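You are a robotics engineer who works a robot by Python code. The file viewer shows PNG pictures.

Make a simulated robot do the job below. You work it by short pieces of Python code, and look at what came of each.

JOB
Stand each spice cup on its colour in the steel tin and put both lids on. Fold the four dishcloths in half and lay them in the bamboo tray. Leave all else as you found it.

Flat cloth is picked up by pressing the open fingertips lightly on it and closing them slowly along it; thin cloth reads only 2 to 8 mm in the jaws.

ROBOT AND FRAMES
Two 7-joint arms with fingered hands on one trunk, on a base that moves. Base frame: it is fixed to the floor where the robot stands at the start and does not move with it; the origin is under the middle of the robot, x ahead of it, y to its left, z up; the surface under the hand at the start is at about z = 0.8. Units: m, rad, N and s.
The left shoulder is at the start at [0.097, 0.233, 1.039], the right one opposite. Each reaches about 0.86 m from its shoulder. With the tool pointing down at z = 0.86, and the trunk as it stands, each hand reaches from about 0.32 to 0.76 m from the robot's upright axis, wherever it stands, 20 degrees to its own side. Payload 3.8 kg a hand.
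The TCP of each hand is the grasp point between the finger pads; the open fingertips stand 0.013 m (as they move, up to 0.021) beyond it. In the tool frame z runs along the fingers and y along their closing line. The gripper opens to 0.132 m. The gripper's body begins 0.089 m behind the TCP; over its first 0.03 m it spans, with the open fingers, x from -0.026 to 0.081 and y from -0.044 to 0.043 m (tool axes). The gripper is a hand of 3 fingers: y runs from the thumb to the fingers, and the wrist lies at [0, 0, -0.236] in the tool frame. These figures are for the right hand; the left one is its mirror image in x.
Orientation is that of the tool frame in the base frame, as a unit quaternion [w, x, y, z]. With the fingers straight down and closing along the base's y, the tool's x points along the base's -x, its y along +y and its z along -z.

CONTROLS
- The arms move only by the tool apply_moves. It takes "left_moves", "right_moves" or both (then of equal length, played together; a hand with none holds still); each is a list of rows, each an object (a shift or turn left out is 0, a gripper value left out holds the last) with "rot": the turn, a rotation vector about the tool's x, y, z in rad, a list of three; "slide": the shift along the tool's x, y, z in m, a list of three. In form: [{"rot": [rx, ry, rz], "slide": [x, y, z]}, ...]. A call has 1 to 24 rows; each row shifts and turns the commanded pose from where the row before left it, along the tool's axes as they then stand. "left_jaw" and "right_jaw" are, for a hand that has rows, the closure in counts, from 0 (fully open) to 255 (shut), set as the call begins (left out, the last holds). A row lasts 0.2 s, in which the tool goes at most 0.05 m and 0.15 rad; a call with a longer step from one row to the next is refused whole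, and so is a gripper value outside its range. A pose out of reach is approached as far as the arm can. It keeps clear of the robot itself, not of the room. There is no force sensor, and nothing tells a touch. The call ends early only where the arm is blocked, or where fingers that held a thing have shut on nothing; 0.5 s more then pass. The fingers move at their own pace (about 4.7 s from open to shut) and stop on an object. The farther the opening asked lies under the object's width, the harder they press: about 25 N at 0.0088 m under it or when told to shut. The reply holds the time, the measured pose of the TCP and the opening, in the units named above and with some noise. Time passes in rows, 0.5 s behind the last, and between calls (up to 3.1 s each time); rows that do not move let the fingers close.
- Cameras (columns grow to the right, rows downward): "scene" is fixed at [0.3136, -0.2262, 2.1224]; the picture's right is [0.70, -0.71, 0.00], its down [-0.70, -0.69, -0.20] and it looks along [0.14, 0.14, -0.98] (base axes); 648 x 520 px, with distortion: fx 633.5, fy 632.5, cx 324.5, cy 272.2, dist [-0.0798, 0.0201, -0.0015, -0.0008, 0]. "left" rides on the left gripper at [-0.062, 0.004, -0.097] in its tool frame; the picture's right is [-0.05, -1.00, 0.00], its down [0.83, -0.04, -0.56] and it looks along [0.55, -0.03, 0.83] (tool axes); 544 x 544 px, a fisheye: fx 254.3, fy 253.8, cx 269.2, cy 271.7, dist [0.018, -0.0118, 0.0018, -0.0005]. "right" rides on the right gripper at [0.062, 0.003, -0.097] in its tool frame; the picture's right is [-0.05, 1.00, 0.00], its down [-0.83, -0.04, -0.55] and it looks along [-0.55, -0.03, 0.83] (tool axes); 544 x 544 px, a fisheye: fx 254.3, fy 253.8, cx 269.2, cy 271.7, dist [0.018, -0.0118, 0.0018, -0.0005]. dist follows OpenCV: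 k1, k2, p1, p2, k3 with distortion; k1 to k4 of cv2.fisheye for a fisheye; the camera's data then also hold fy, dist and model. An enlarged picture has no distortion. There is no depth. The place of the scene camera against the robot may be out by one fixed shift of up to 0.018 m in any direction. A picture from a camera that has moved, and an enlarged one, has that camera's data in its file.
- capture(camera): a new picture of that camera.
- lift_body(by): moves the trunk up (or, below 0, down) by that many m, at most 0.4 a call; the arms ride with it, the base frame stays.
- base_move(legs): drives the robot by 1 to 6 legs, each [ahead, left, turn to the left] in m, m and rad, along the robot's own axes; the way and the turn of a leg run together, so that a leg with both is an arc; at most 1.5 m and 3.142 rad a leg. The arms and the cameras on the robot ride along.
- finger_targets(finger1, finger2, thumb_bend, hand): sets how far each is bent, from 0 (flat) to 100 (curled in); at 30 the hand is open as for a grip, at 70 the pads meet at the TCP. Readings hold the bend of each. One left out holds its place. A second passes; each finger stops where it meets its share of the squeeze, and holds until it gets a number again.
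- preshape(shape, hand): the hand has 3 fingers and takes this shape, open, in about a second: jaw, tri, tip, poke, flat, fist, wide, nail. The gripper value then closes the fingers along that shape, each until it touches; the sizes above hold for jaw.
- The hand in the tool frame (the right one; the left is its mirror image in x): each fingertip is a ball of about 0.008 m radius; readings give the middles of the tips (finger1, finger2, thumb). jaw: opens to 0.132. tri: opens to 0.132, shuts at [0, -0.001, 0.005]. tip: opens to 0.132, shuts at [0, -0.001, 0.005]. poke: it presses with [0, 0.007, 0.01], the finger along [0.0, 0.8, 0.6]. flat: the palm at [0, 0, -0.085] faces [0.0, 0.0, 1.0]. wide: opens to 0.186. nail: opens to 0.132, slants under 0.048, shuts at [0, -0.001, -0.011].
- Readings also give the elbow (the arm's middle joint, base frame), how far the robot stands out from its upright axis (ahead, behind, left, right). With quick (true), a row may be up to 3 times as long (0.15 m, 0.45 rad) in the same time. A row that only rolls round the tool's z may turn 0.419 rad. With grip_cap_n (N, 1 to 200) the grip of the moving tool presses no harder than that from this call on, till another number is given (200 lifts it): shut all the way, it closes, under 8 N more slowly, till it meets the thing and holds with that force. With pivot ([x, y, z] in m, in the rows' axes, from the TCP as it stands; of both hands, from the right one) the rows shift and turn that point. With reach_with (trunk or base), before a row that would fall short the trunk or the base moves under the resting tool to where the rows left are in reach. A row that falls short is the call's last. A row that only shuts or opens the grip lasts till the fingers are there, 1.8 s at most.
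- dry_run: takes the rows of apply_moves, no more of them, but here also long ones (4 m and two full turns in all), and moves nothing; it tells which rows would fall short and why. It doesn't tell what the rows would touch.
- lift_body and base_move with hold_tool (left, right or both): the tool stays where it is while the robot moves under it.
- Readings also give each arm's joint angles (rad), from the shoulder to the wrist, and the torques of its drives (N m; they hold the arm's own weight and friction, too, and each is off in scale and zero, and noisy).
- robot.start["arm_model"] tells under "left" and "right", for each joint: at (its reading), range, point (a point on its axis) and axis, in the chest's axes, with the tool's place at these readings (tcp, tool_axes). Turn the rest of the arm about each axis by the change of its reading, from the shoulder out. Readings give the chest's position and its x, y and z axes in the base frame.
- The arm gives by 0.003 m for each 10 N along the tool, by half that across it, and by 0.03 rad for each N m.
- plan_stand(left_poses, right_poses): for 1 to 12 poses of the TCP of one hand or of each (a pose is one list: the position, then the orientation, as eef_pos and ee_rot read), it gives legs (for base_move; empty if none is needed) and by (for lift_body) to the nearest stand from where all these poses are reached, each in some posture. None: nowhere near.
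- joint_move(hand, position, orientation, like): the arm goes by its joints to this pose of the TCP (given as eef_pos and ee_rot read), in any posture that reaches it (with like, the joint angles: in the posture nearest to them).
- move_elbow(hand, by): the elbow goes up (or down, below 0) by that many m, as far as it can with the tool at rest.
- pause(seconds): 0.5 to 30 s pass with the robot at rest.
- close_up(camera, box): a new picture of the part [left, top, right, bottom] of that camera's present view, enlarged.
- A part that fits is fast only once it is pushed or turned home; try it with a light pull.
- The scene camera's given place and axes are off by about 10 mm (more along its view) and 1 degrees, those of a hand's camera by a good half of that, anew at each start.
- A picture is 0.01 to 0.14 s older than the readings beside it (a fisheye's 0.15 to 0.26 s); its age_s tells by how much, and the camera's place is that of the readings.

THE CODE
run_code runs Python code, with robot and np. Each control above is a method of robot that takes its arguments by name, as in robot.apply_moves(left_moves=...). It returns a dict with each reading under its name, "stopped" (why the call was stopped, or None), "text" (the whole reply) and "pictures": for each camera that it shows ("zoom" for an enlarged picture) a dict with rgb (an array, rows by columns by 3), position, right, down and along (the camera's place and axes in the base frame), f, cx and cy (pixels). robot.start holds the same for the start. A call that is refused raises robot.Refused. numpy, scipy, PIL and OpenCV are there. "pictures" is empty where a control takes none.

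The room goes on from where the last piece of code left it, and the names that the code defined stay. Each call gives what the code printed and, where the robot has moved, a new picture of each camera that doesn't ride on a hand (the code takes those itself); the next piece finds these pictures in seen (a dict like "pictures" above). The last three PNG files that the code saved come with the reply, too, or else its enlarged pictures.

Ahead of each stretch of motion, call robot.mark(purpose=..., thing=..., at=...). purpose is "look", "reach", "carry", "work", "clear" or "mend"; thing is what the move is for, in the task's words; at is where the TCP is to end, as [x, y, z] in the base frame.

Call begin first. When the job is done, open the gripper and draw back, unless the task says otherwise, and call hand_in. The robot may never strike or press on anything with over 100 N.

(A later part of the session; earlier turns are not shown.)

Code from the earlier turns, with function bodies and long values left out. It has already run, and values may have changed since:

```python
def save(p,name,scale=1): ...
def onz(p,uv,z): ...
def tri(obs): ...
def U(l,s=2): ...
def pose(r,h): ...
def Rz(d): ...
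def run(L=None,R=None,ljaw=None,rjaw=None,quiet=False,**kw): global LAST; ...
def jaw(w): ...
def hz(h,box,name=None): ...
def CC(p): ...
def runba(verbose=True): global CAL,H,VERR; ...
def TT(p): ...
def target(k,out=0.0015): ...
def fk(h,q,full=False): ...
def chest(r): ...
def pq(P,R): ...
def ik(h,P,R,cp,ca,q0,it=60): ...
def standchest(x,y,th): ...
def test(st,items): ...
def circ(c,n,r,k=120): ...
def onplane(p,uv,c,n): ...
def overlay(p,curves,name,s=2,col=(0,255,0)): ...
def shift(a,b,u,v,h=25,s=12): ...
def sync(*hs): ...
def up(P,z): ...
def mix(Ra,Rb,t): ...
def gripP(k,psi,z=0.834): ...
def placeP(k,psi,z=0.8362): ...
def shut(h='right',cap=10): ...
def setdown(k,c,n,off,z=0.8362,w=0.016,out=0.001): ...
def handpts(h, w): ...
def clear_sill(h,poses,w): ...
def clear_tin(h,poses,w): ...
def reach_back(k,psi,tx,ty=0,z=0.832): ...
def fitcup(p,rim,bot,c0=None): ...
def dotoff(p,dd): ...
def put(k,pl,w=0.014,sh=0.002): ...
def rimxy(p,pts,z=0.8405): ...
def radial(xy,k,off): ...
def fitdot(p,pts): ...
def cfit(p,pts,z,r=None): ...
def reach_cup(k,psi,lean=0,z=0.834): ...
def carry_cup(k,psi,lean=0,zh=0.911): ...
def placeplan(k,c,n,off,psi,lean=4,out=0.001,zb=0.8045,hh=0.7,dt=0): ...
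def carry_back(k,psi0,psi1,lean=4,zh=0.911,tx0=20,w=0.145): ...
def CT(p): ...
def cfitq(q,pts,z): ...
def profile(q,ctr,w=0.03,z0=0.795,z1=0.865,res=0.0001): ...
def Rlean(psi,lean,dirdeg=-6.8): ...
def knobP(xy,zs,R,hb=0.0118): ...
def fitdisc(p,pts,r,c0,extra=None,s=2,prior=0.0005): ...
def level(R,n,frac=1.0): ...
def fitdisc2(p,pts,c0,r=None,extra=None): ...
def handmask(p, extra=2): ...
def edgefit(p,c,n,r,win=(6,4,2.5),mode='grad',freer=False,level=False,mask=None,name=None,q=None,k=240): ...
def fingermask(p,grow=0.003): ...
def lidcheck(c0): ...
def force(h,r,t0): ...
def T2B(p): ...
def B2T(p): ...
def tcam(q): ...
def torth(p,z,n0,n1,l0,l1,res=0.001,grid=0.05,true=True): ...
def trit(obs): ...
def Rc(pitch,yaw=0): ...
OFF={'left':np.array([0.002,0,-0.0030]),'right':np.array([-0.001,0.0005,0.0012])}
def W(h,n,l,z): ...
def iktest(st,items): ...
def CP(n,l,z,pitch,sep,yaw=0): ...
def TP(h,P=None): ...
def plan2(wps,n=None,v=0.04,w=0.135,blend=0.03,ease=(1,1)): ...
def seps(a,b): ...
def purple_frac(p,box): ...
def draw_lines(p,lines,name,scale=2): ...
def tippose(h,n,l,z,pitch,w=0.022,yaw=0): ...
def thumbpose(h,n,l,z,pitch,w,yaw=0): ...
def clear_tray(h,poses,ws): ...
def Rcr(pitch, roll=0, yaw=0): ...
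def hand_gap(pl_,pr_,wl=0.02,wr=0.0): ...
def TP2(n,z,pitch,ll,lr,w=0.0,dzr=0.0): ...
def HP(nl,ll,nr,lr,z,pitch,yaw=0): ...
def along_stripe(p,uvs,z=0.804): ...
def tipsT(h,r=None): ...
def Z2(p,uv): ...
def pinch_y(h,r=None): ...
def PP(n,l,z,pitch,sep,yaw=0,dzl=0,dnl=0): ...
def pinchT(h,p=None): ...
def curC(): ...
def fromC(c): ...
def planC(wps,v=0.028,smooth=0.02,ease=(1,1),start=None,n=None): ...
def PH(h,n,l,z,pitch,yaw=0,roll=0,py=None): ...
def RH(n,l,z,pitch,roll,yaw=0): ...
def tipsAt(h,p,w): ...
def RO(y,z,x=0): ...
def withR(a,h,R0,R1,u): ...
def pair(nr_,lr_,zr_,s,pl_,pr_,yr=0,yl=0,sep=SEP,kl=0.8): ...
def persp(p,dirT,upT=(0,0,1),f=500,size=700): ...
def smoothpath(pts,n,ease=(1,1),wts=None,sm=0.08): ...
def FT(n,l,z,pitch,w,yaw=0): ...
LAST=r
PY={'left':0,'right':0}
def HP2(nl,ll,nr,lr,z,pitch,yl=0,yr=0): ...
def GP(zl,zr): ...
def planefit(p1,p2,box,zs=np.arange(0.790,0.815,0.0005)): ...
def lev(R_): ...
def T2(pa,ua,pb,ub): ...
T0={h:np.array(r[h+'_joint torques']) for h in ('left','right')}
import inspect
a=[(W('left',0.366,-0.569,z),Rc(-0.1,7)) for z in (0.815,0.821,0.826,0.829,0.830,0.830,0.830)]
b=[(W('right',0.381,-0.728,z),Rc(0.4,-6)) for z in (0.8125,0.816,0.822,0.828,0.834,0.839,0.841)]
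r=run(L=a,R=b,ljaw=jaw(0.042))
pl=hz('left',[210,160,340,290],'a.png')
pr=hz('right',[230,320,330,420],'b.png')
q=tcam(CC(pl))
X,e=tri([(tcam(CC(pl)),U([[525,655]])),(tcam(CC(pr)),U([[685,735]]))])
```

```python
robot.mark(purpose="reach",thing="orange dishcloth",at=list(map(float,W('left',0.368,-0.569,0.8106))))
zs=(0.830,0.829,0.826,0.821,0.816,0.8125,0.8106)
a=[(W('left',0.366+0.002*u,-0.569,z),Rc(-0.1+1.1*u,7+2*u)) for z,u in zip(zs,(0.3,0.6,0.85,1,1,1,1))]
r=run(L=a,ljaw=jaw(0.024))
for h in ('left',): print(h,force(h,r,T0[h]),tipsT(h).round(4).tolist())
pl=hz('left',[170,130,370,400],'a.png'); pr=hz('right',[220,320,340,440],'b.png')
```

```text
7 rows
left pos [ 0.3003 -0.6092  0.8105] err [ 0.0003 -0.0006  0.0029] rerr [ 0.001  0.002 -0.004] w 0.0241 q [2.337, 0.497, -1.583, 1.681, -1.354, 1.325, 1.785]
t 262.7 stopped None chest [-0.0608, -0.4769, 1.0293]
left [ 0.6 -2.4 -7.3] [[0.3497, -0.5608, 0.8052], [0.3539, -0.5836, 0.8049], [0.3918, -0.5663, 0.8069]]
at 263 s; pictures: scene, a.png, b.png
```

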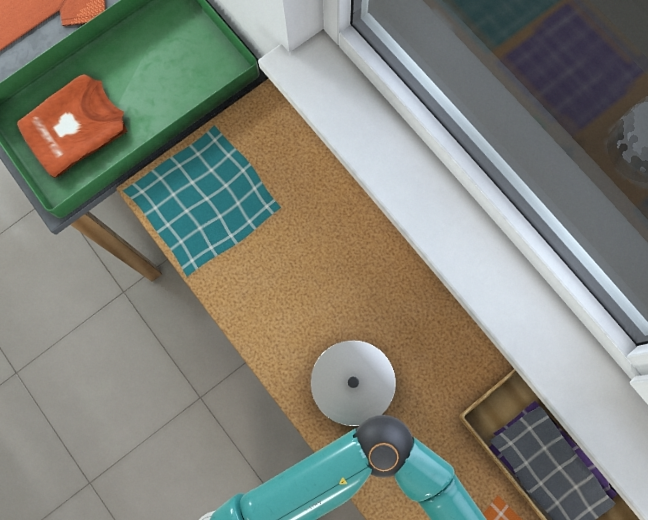

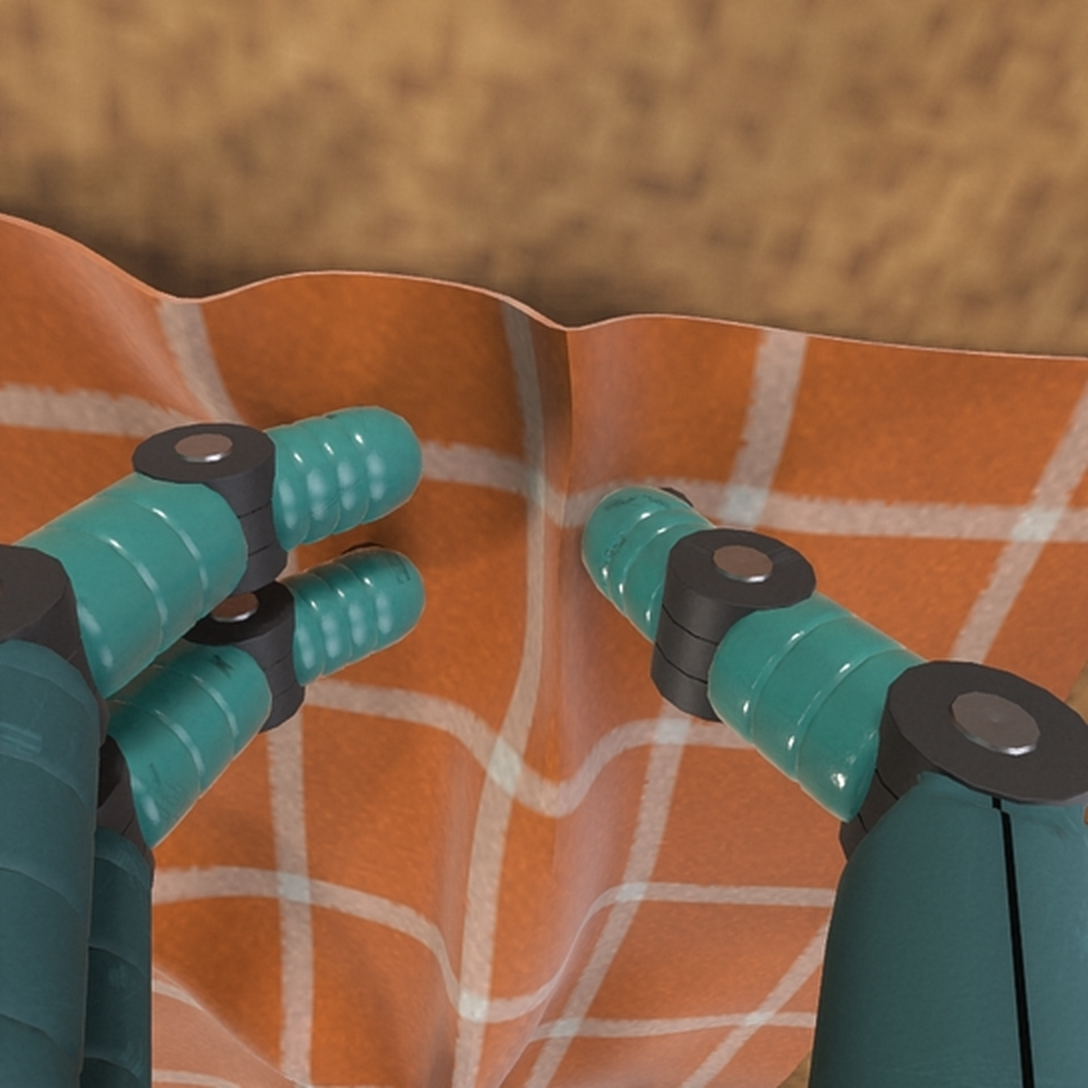

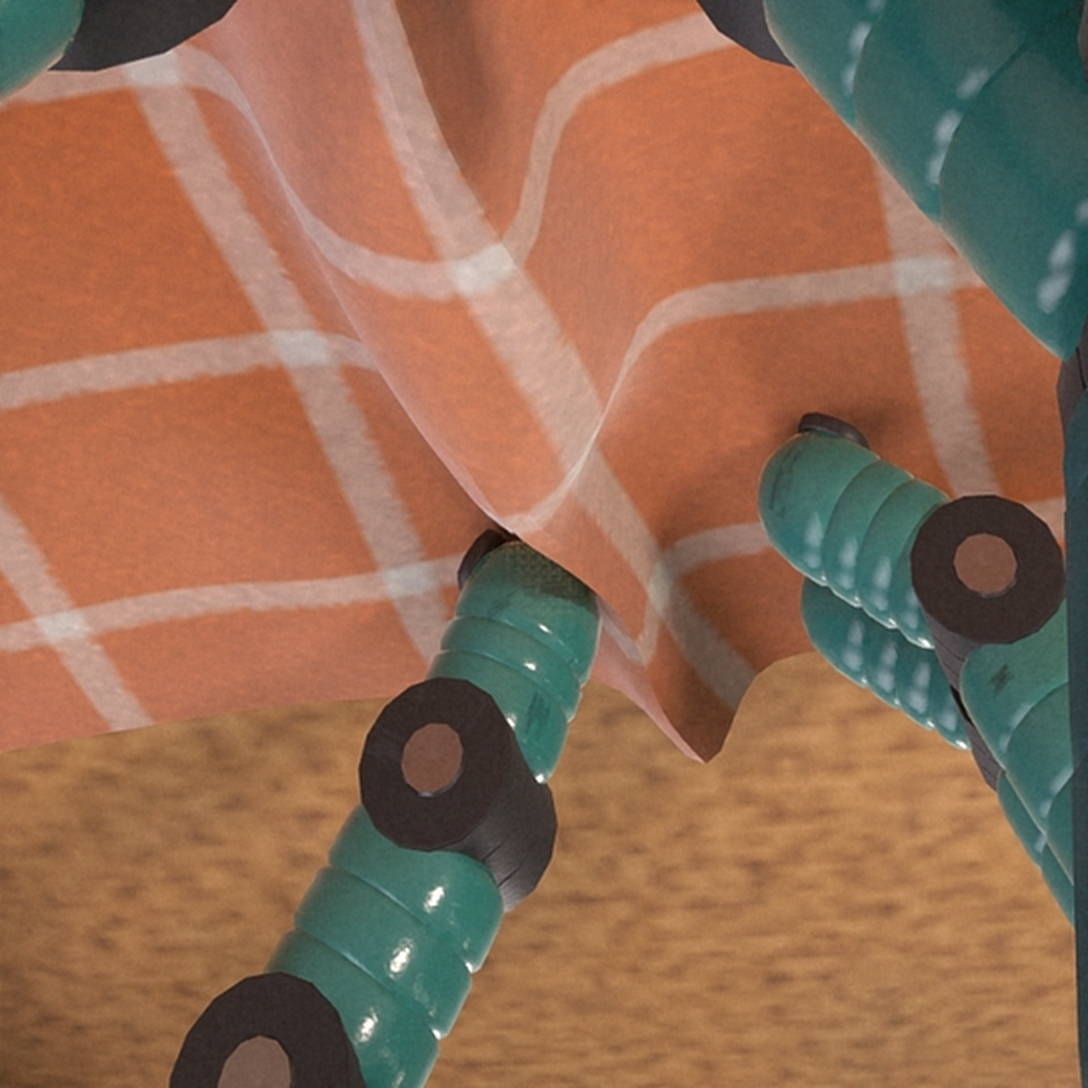

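```python
robot.mark(purpose="mend",thing="orange dishcloth (smooth the off-centre ridge)",at=list(map(float,W('left',0.366,-0.569,0.821))))
a=[(W('left',n_,-0.569,z),Rc(0.8,9)) for n_,z in ((0.368,0.8112),(0.368,0.8114),(0.368,0.8114),(0.368,0.8135),(0.367,0.818),(0.366,0.821))]
r=run(L=a,ljaw=jaw(0.041))
for h in ('left',): print(h,force(h,r,T0[h]),tipsT(h).round(4).tolist())
pl=hz('left',[170,130,370,400],'a.png'); pr=hz('right',[220,320,340,440],'b.png')
```

```text
6 rows
left pos [ 0.2988 -0.6081  0.817 ] err [ 0.0007  0.0002 -0.001 ] rerr [ 0.003 -0.003 -0.004] w 0.0393 q [2.347, 0.504, -1.574, 1.691, -1.346, 1.335, 1.791]
t 264.3 stopped None chest [-0.0604, -0.4771, 1.0292]
left [-0.2 -0.8  1. ] [[0.3394, -0.5611, 0.8121], [0.3427, -0.5846, 0.8118], [0.398, -0.5643, 0.8146]]
at 264 s; pictures: scene, a.png, b.png
```

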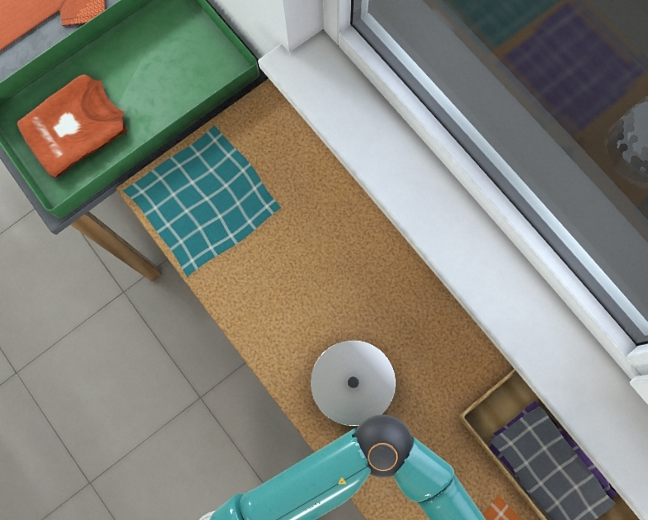

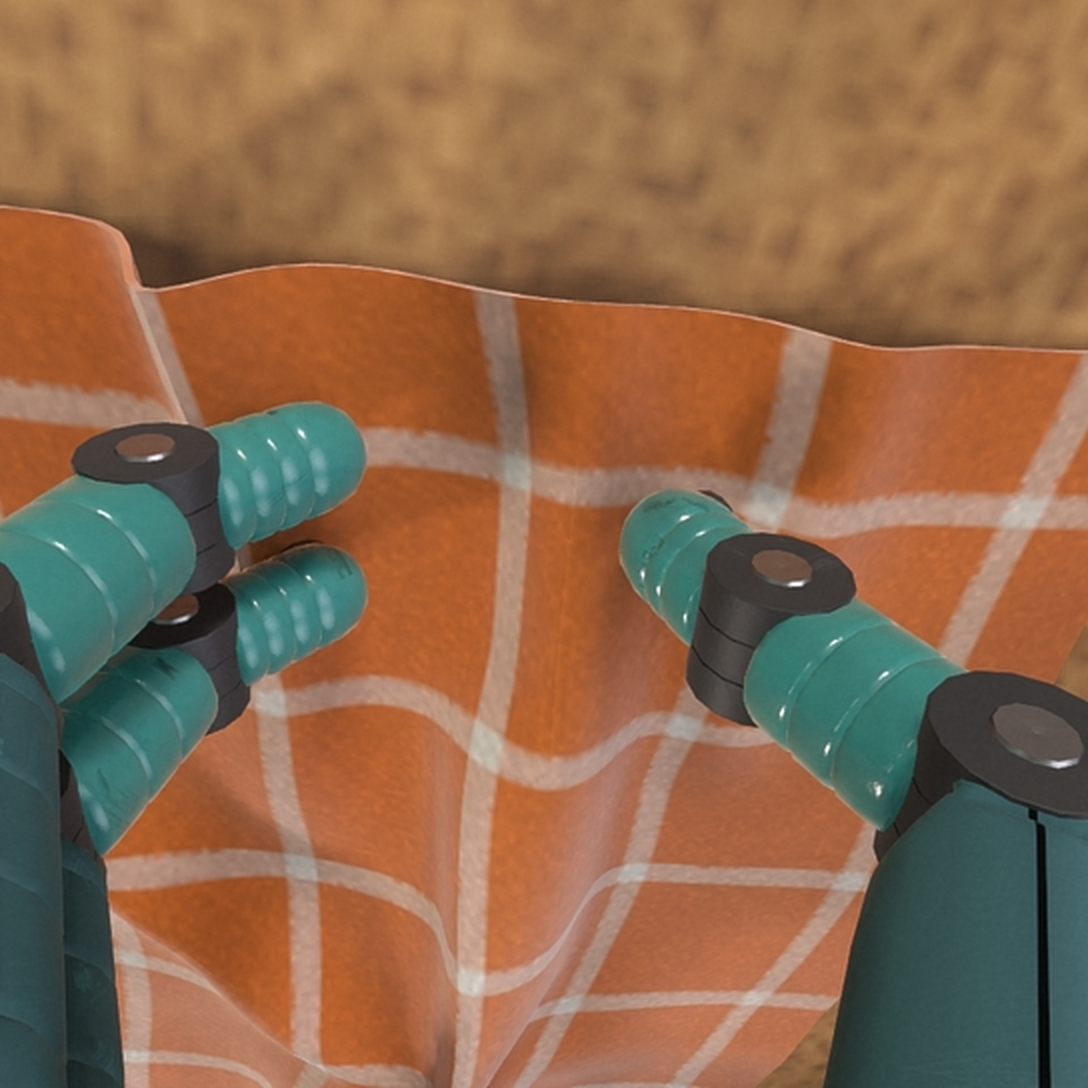

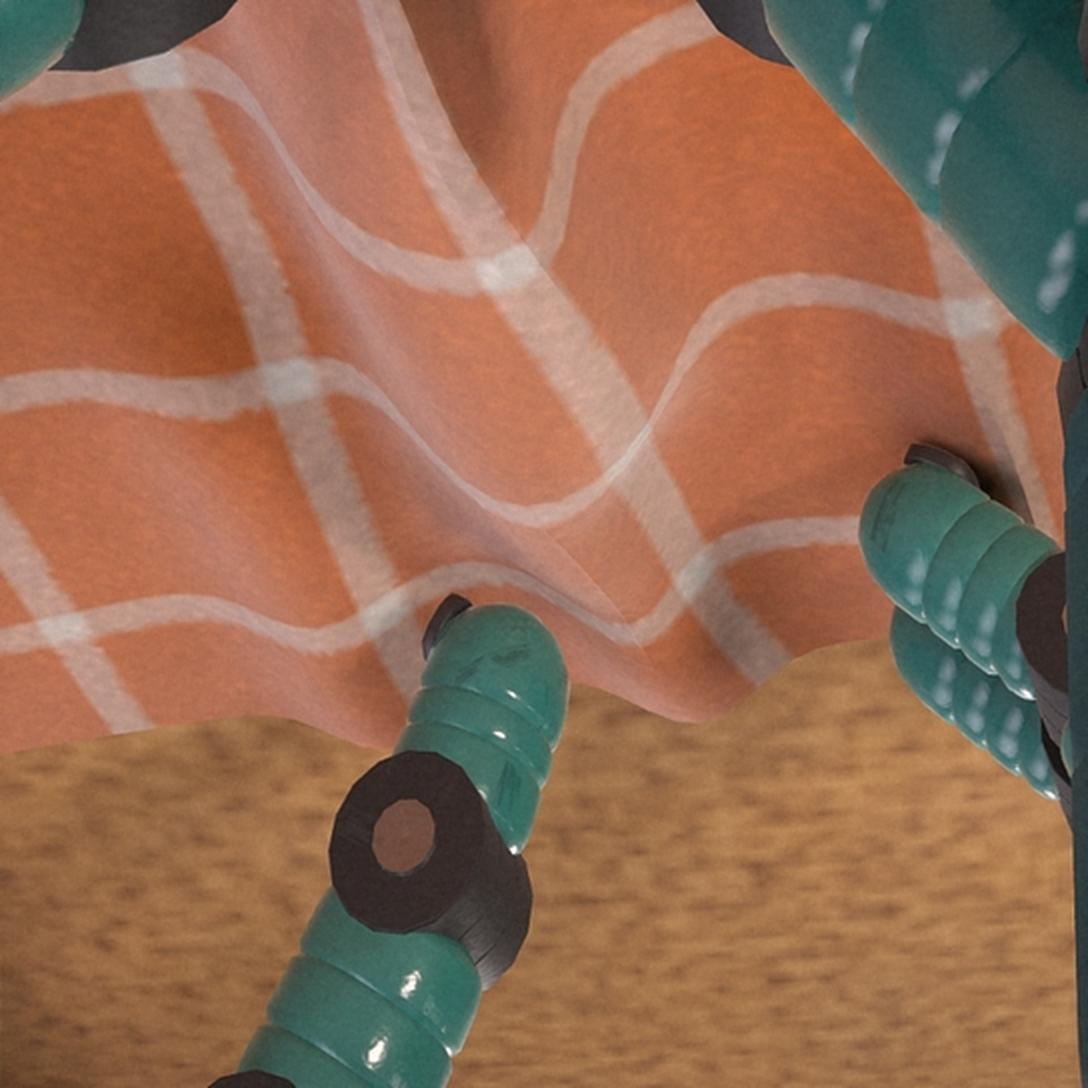

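```python
q=tcam(CC(pl))
for z in (0.804,0.807):
    print(z,onz(q,U([[514,470],[510,560],[500,660],[485,750]]),z).round(4).tolist())
print('ridge',onz(q,U([[570,490],[565,580]]),0.809).round(4).tolist())
print(tipsT('left').round(4).tolist(),B2T(pose(LAST,'left')[0]).round(4),TP('left').round(4))
X,e=tri([(tcam(CC(pl)),U([[514,470]])),(tcam(CC(pr)),U([[695,575]]))]); print(X.round(4),np.round(e,4))
X,e=tri([(tcam(CC(pl)),U([[485,750]])),(tcam(CC(pr)),U([[632,455]]))]); print(X.round(4),np.round(e,4))
X,e=tri([(tcam(CC(pl)),U([[570,490]])),(tcam(CC(pr)),U([[630,635]]))]); print(X.round(4),np.round(e,4))
X,e=tri([(tcam(CC(pl)),U([[770,505]])),(tcam(CC(pr)),U([[387,610]]))]); print(X.round(4),np.round(e,4))
```

```text
0.804 [[0.3698, -0.5613, 0.804], [0.3723, -0.5774, 0.804], [0.3747, -0.5982, 0.804], [0.3761, -0.6202, 0.804]]
0.807 [[0.3694, -0.5598, 0.807], [0.372, -0.5755, 0.807], [0.3743, -0.5958, 0.807], [0.3756, -0.6172, 0.807]]
ridge [[0.378, -0.5604, 0.809], [0.381, -0.5763, 0.809]]
[[0.3394, -0.5611, 0.8121], [0.3427, -0.5846, 0.8118], [0.398, -0.5643, 0.8146]] [ 0.3687 -0.5684  0.817 ] [ 0.366 -0.569  0.821]
[ 0.3696 -0.5584  0.8099] [0.0005 0.0005]
[ 0.3738 -0.6037  0.8209] [0.0004 0.0004]
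[ 0.3779 -0.5571  0.8158] [0.0011 0.0011]
[ 0.4091 -0.5567  0.8098] [0.001 0.001]
at 264 s; pictures: none, as the robot has not moved
```

```python
robot.mark(purpose="reach",thing="orange dishcloth",at=list(map(float,W('left',0.3593,-0.569,0.8108))))
a=[(W('left',n_,-0.569,z),Rc(0.8,9)) for n_,z in ((0.3655,0.8255),(0.362,0.8265),(0.3593,0.825),(0.3593,0.820),(0.3593,0.815),(0.3593,0.812),(0.3593,0.8108))]
r=run(L=a,ljaw=jaw(0.024))
for h in ('left',): print(h,force(h,r,T0[h]),tipsT(h).round(4).tolist())
pl=hz('left',[170,130,370,400],'a.png'); pr=hz('right',[220,320,340,440],'b.png')
```

```text
7 rows
left pos [ 0.2919 -0.6078  0.8106] err [ 0.0005 -0.0003  0.0028] rerr [ 0.001 -0.002 -0.004] w 0.0253 q [2.339, 0.499, -1.58, 1.71, -1.358, 1.323, 1.813]
t 266.2 stopped None chest [-0.0607, -0.4769, 1.0293]
left [ 0.6 -1.6 -6.5] [[0.3413, -0.5597, 0.806], [0.3442, -0.5834, 0.8054], [0.3819, -0.5661, 0.8071]]
at 266 s; pictures: scene, a.png, b.png
```

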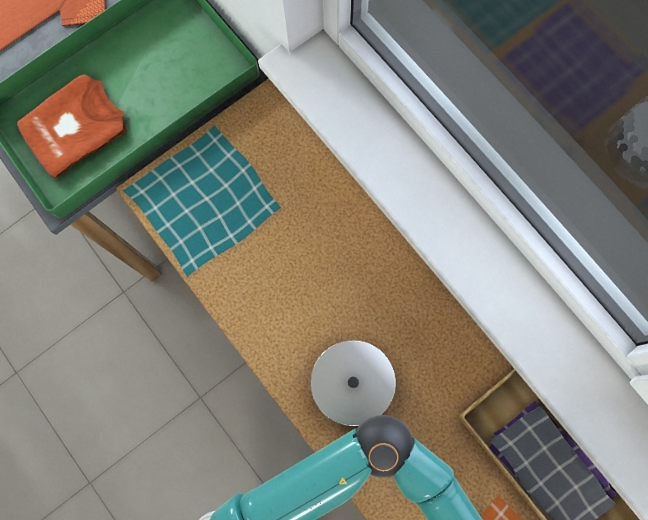

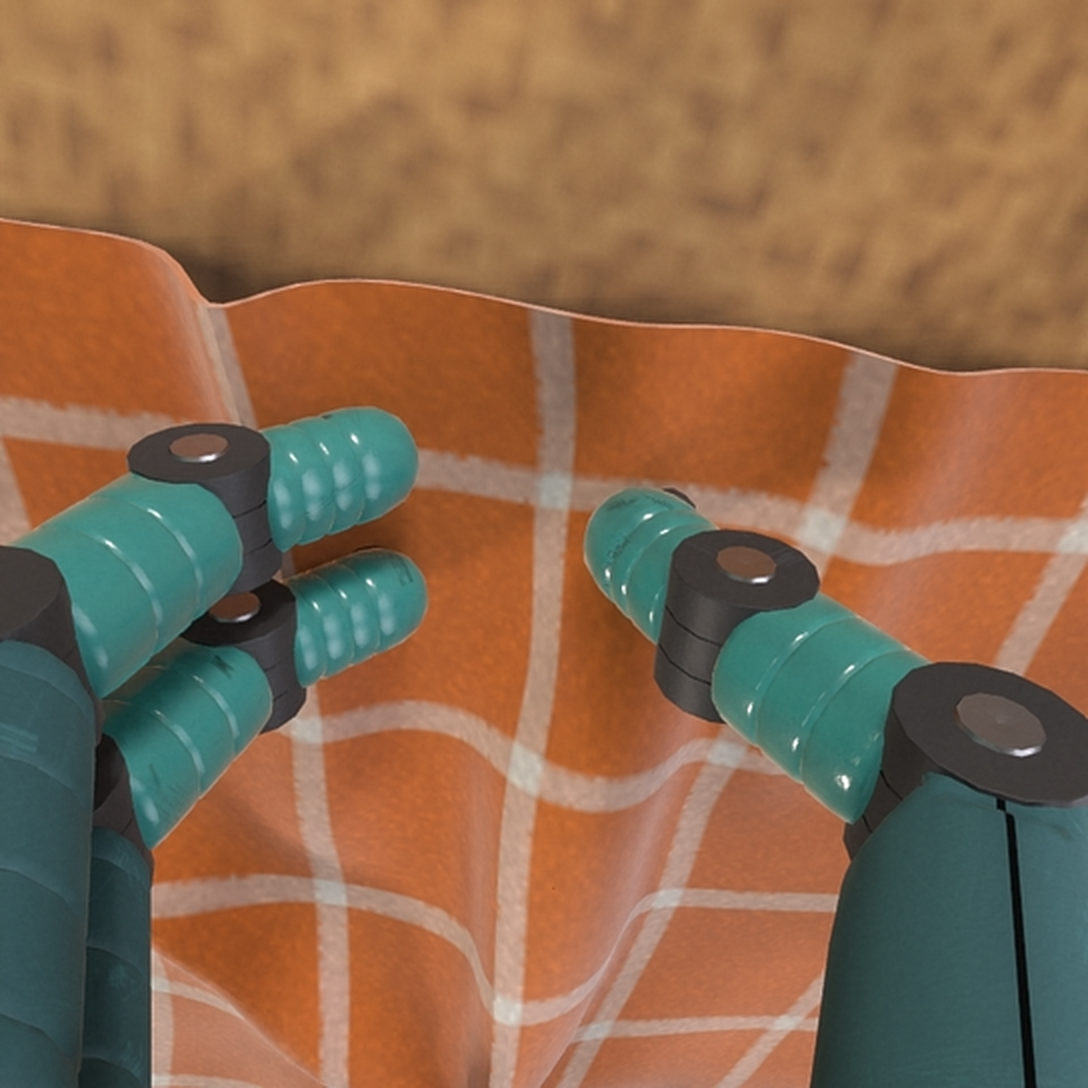

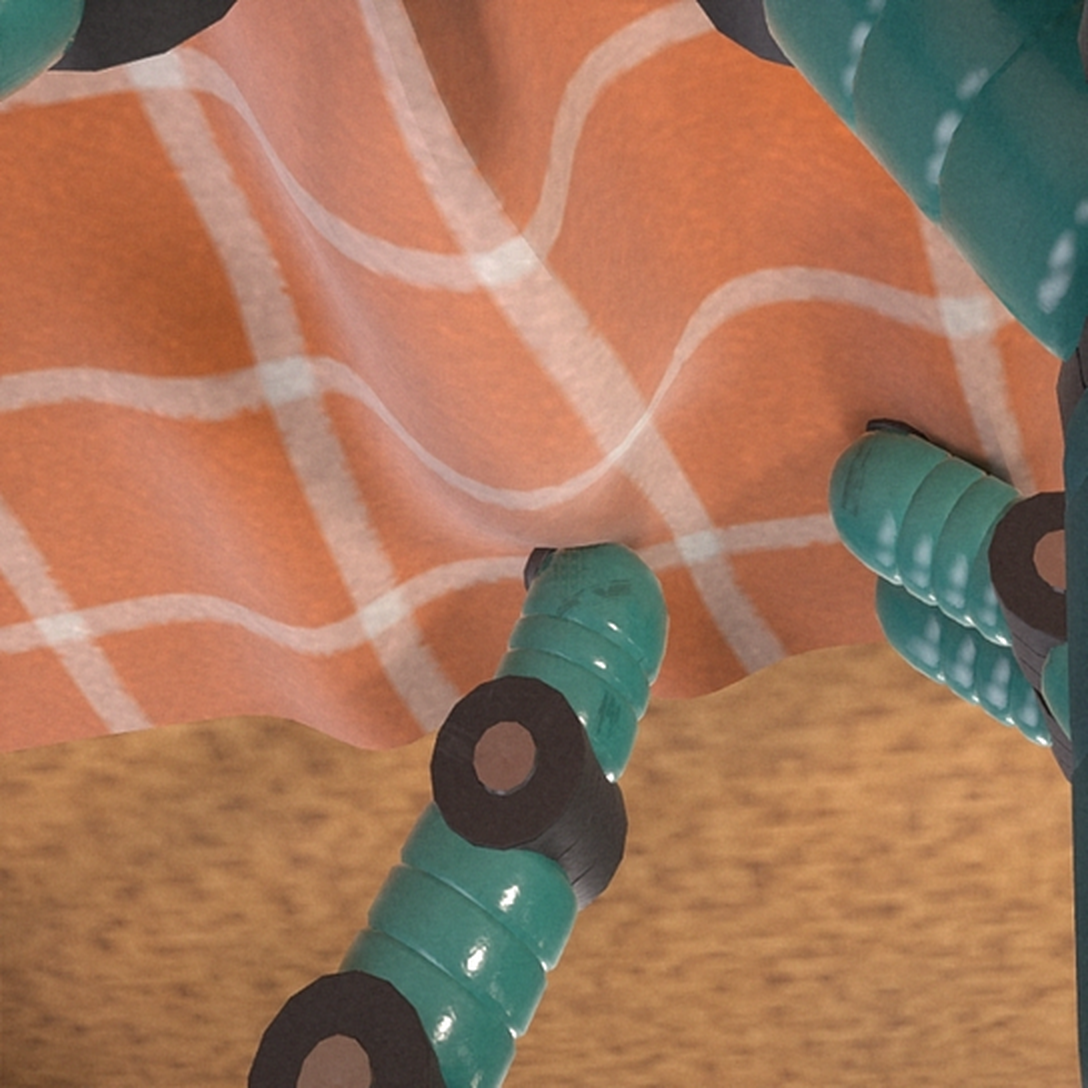

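```python
robot.mark(purpose="work",thing="orange dishcloth (pinch its midline)",at=list(map(float,W('left',0.3593,-0.569,0.8092))))
a=[(W('left',0.3593,-0.569,z),Rc(0.8,9)) for z in np.linspace(0.8108,0.8092,6)[1:]]
a+=[a[-1]]*2
r=run(L=a,ljaw=255,grip_cap_n=25)
for h in ('left','right'): print(h,force(h,r,T0[h]),r[h+'_gripper_width'],r[h+'_bend'],r[h+'_fingertips'])
pl=hz('left',[170,130,370,400],'a.png'); pr=hz('right',[220,320,340,440],'b.png')
```

```text
7 rows
left pos [ 0.2918 -0.6083  0.8079] err [ 0.0004 -0.0008  0.0017] rerr [-0.002  0.001  0.004] w 0.0015 q [2.335, 0.497, -1.581, 1.709, -1.361, 1.318, 1.82]
t 269.1 stopped None chest [-0.0608, -0.477, 1.0293]
left [ 1.   0.1 -5.9] 0.0015 [71.0, 71.0, 73.0] [[-0.0125, 0.0077, 0.0018], [0.0123, 0.0081, 0.0031], [-0.0002, 0.0033, -0.0009]]
right [ 0.9  1.5 -0.4] 0.0057 [71.0, 70.0, 76.0] [[0.0122, 0.008, 0.0032], [-0.0119, 0.0102, 0.0019], [-0.0004, 0.0002, -0.0003]]
at 269 s; pictures: scene, a.png, b.png
```

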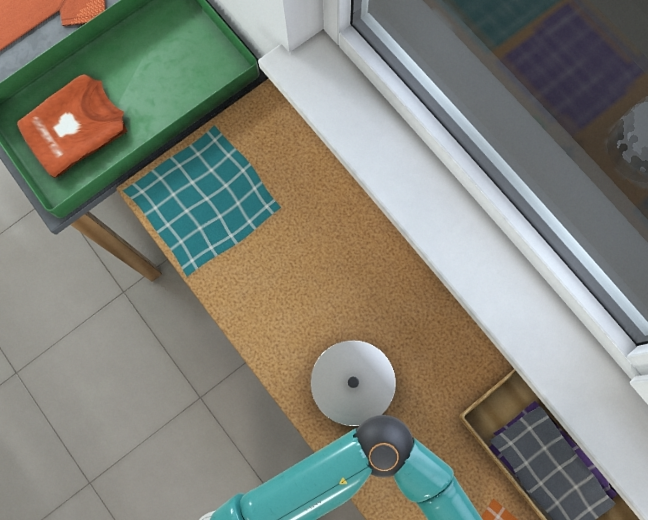

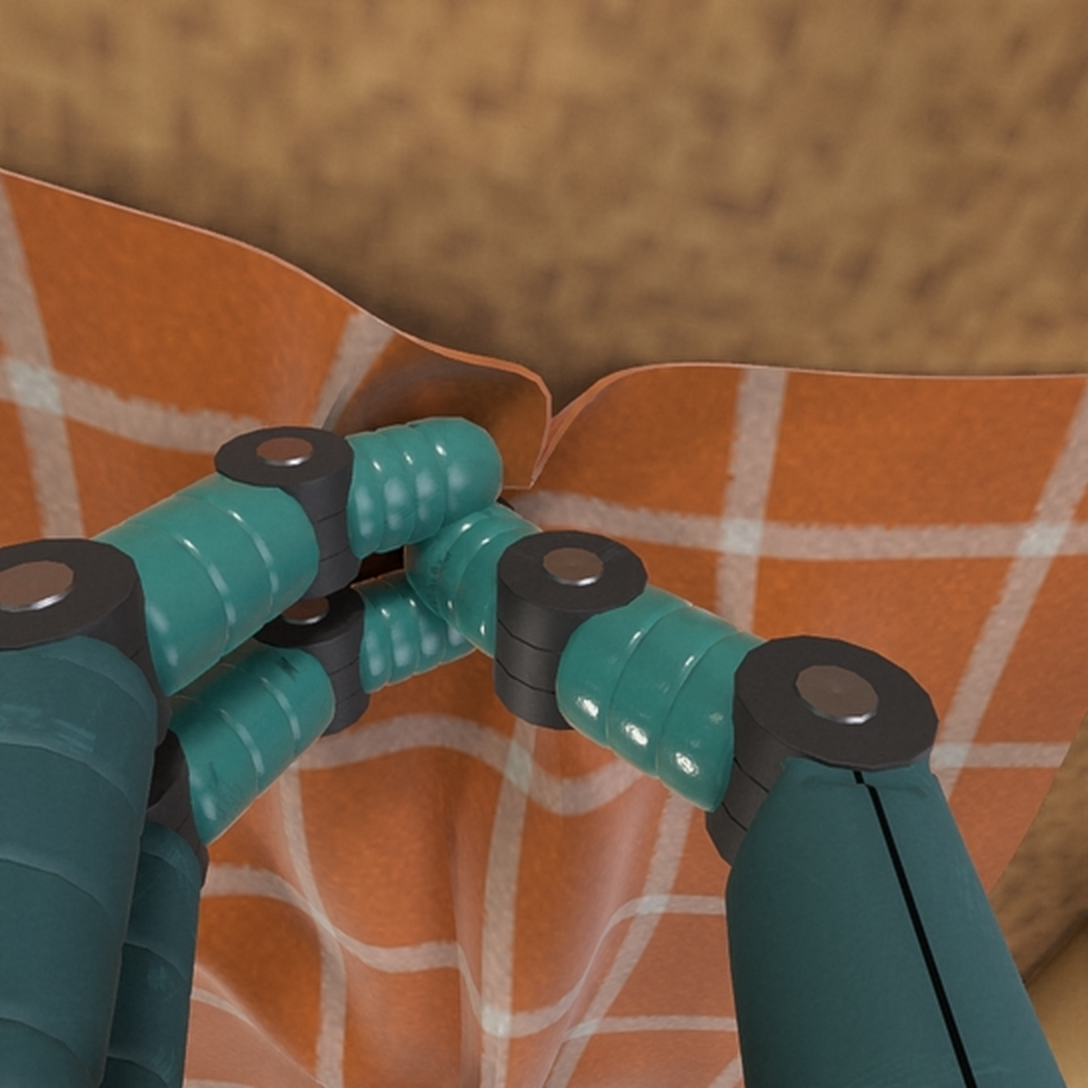

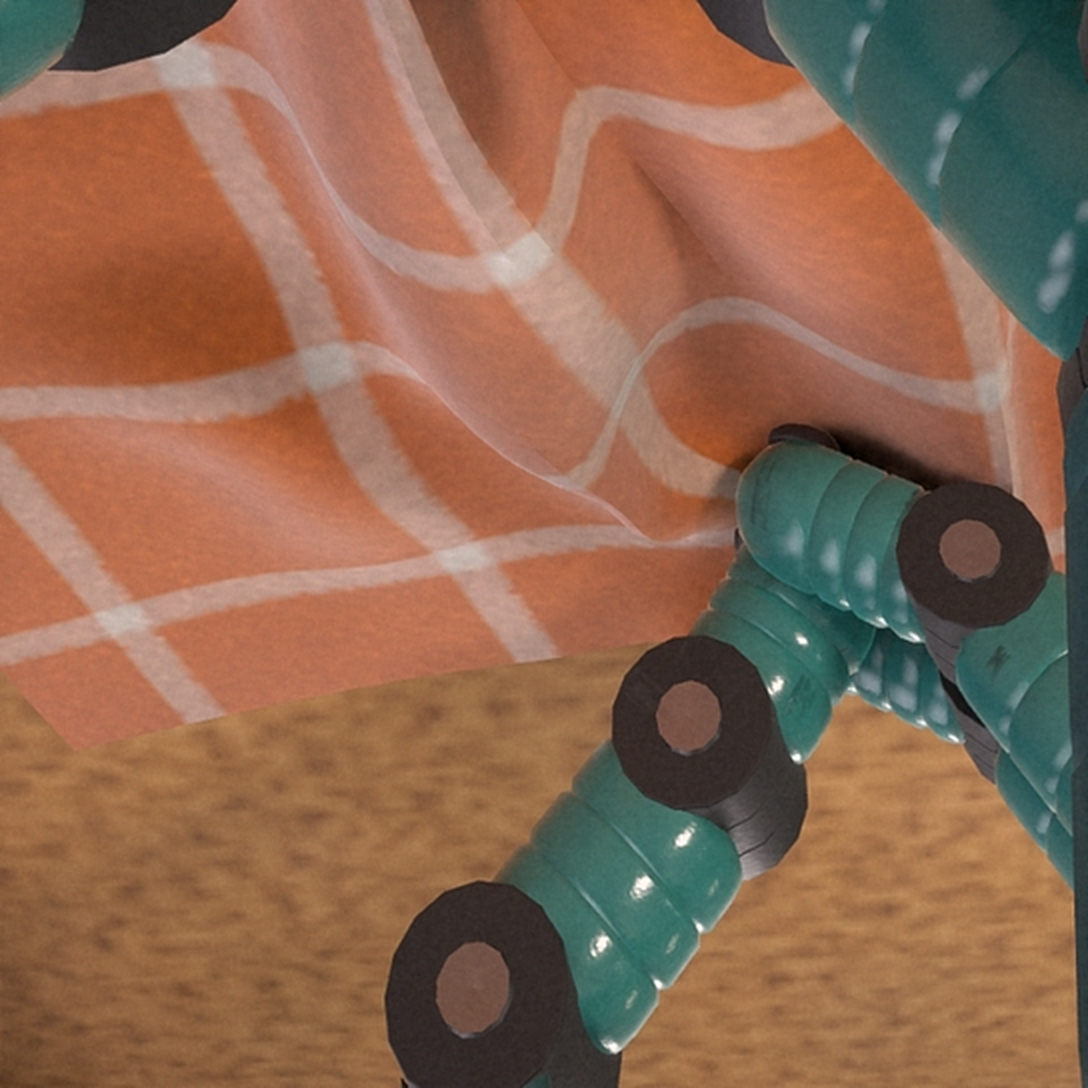

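```python
pl=hz('left',[225,210,315,300],'a.png'); pl2=hz('left',[190,330,320,460],'b.png'); pr=hz('right',[220,180,340,300],'c.png')
```

```text
at 269 s; pictures: a.png, b.png, c.png
```

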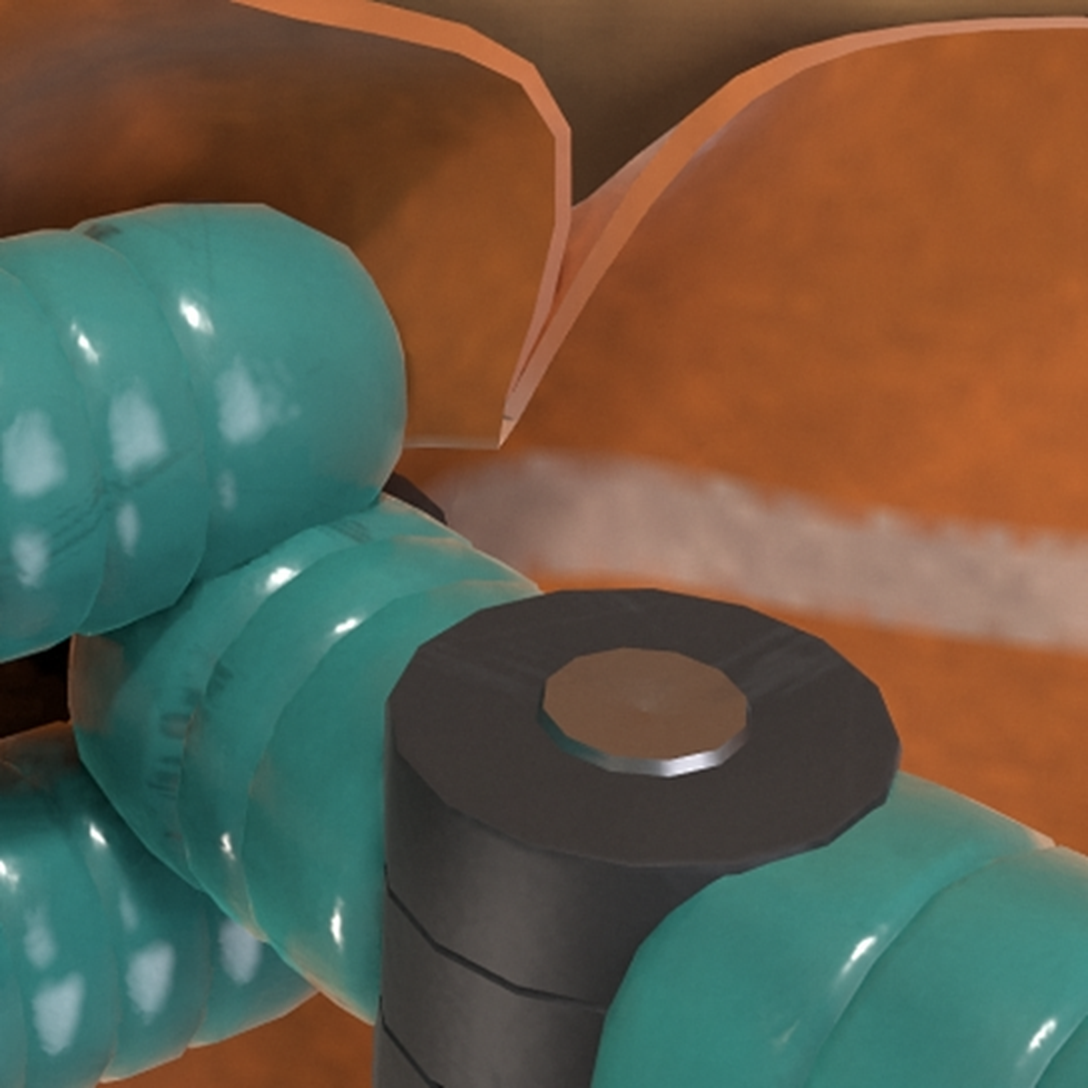

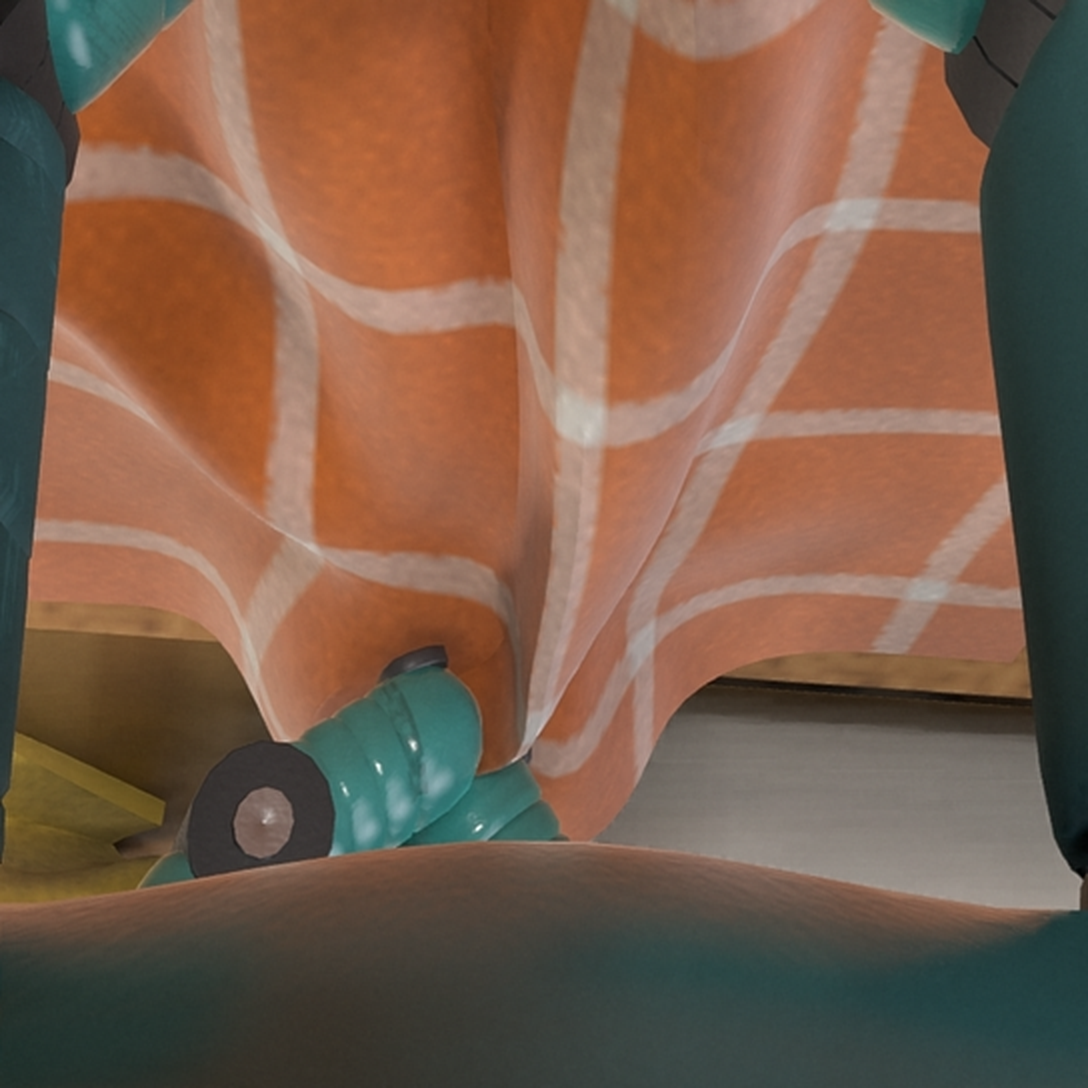

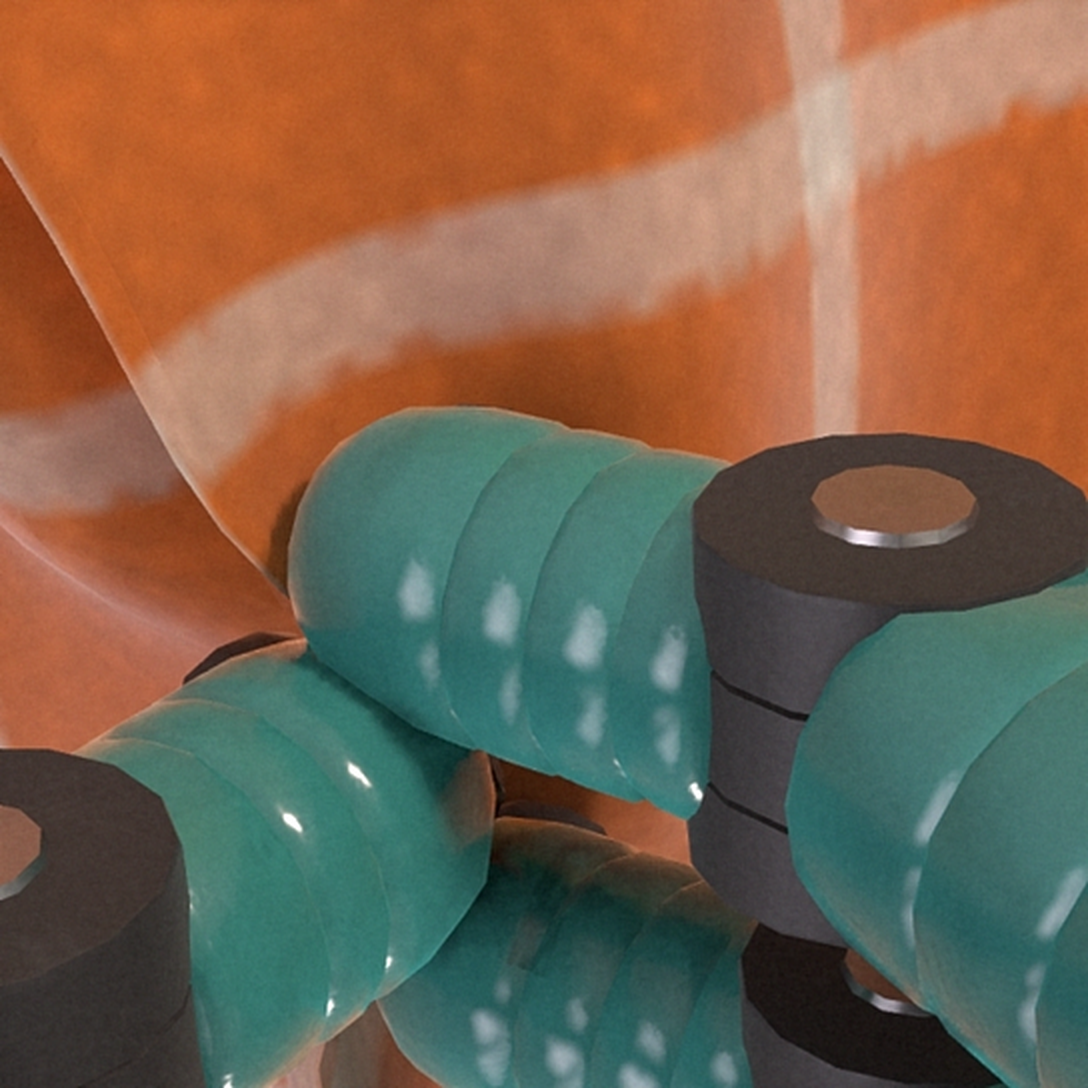

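```python
PY={h:pinch_y(h) for h in ('left','right')}; print(PY,curC().round(4))
A=pinchT('left'); B=pinchT('right'); print(A,B,np.linalg.norm((A-B)[:2]))
robot.mark(purpose="work",thing="orange dishcloth (lift by its midline to fold it)",at=list(map(float,W('left',0.366,-0.569,0.868))))
zl=(0.8135,0.820,0.829,0.840,0.851,0.861,0.866); zr=(0.841,0.841,0.842,0.846,0.853,0.861,0.866); us=(0,0.05,0.15,0.35,0.6,0.85,1)
a=[PH('left',A[0]+u*0.006,A[1],z,0.8,9-4*u) for z,u in zip(zl,us)]
b=[PH('right',B[0]-u*0.002,B[1],z,0.4,-6+5*u) for z,u in zip(zr,us)]
r=run(L=a,R=b)
for h in ('left','right'): print(h,force(h,r,T0[h]),r[h+'_gripper_width'],r[h+'_bend'])
pl=hz('left',[130,110,410,470],'a.png'); pr=hz('right',[130,110,410,470],'b.png')
```

```text
{'left': np.float64(0.005600000000000001), 'right': np.float64(0.0046500000000000005)} [ 0.3651 -0.6487  0.825   0.594   0.1576 -0.0226 -0.0318  0.3923]
[ 0.35376948 -0.56987595  0.80912181] [ 0.37637559 -0.72751395  0.84096754] 0.15925067357855943
STOPPED time: 270.7
left_eef_pos: [0.2977, -0.609, 0.8588]
left_ee_rot: [0.005, -0.698, 0.716, -0.006]
left_gripper_width: 0.0
left_shape: jaw
left_bend: [72.0, 72.0, 72.0]
left_fingertips: [[-0.0122, 0.0051, 0.0019], [0.0118, 0.0052, 0.0018], [0.0002, 0.0059, -0.0013]]
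left_joint angles: [2.395, 0.529, -1.511, 1.677, -1.286, 1.403, 1.714]
left_joint torques: [15.88, 4.81, 6.39, -0.9, 0.19, -0.12, 0.05]
left_elbow: [0.3148, -0.3129, 1.1361]
right_eef_pos: [0.2901, -0.767, 0.8617]
right_ee_rot: [0.002, -0.653, 0.757, -0.002]
right_gripper_width: 0.0057
right_shape: jaw
right_bend: [71.0, 70.0, 76.0]
right_fingertips: [[0.0122, 0.008, 0.0032], [-0.0119, 0.0102, 0.0019], [-0.0004, 0.0002, -0.0003]]
right_joint angles: [2.075, 1.562, -1.358, 2.187, 1.799, -1.504, -2.016]
right_joint torques: [9.58, 2.82, 5.4, -0.72, -0.1, -0.09, -0.03]
right_elbow: [0.099, -0.998, 1.11]
left joints allow a turn about the tool's z of: [4.712, -1.745]
right joints allow a turn about the tool's z of: [5.061, -0.873]
trunk travel left (down, up): [-0.329, 0.152]
robot x, y, heading: [-0.1115, -0.4665, -0.114]
stands out: [0.49, 0.28, 0.3, 0.57]
chest position: [-0.0604, -0.4771, 1.0292]
chest axes: [[0.8551, -0.096, -0.5095], [0.1116, 0.9938, 0.0], [0.5064, -0.0568, 0.8604]]
stopped in row 7 (left hand): the held thing left the tool; the commanded pose is now the measured one
left pos [ 0.2977 -0.609   0.8588] err [ 0.0003 -0.0004 -0.0043] rerr [-0.001 -0.002  0.006] w 0.0 q [2.395, 0.529, -1.511, 1.677, -1.286, 1.403, 1.714]
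right pos [ 0.2901 -0.767   0.8617] err [ 0.0009 -0.0001 -0.0055] rerr [ 0.001  0.001 -0.011] w 0.0057 q [2.075, 1.562, -1.358, 2.187, 1.799, -1.504, -2.016]
t 270.7 stopped stopped in row 7 (left hand): the held thing left the tool; the commanded pose is now the measured one chest [-0.0604, -0.4771, 1.0292]
left [ 0.5 -0.1  1.2] 0.0 [72.0, 72.0, 72.0]
right [0.3 1.2 0.4] 0.0057 [71.0, 70.0, 76.0]
at 271 s; pictures: scene, a.png, b.png
```

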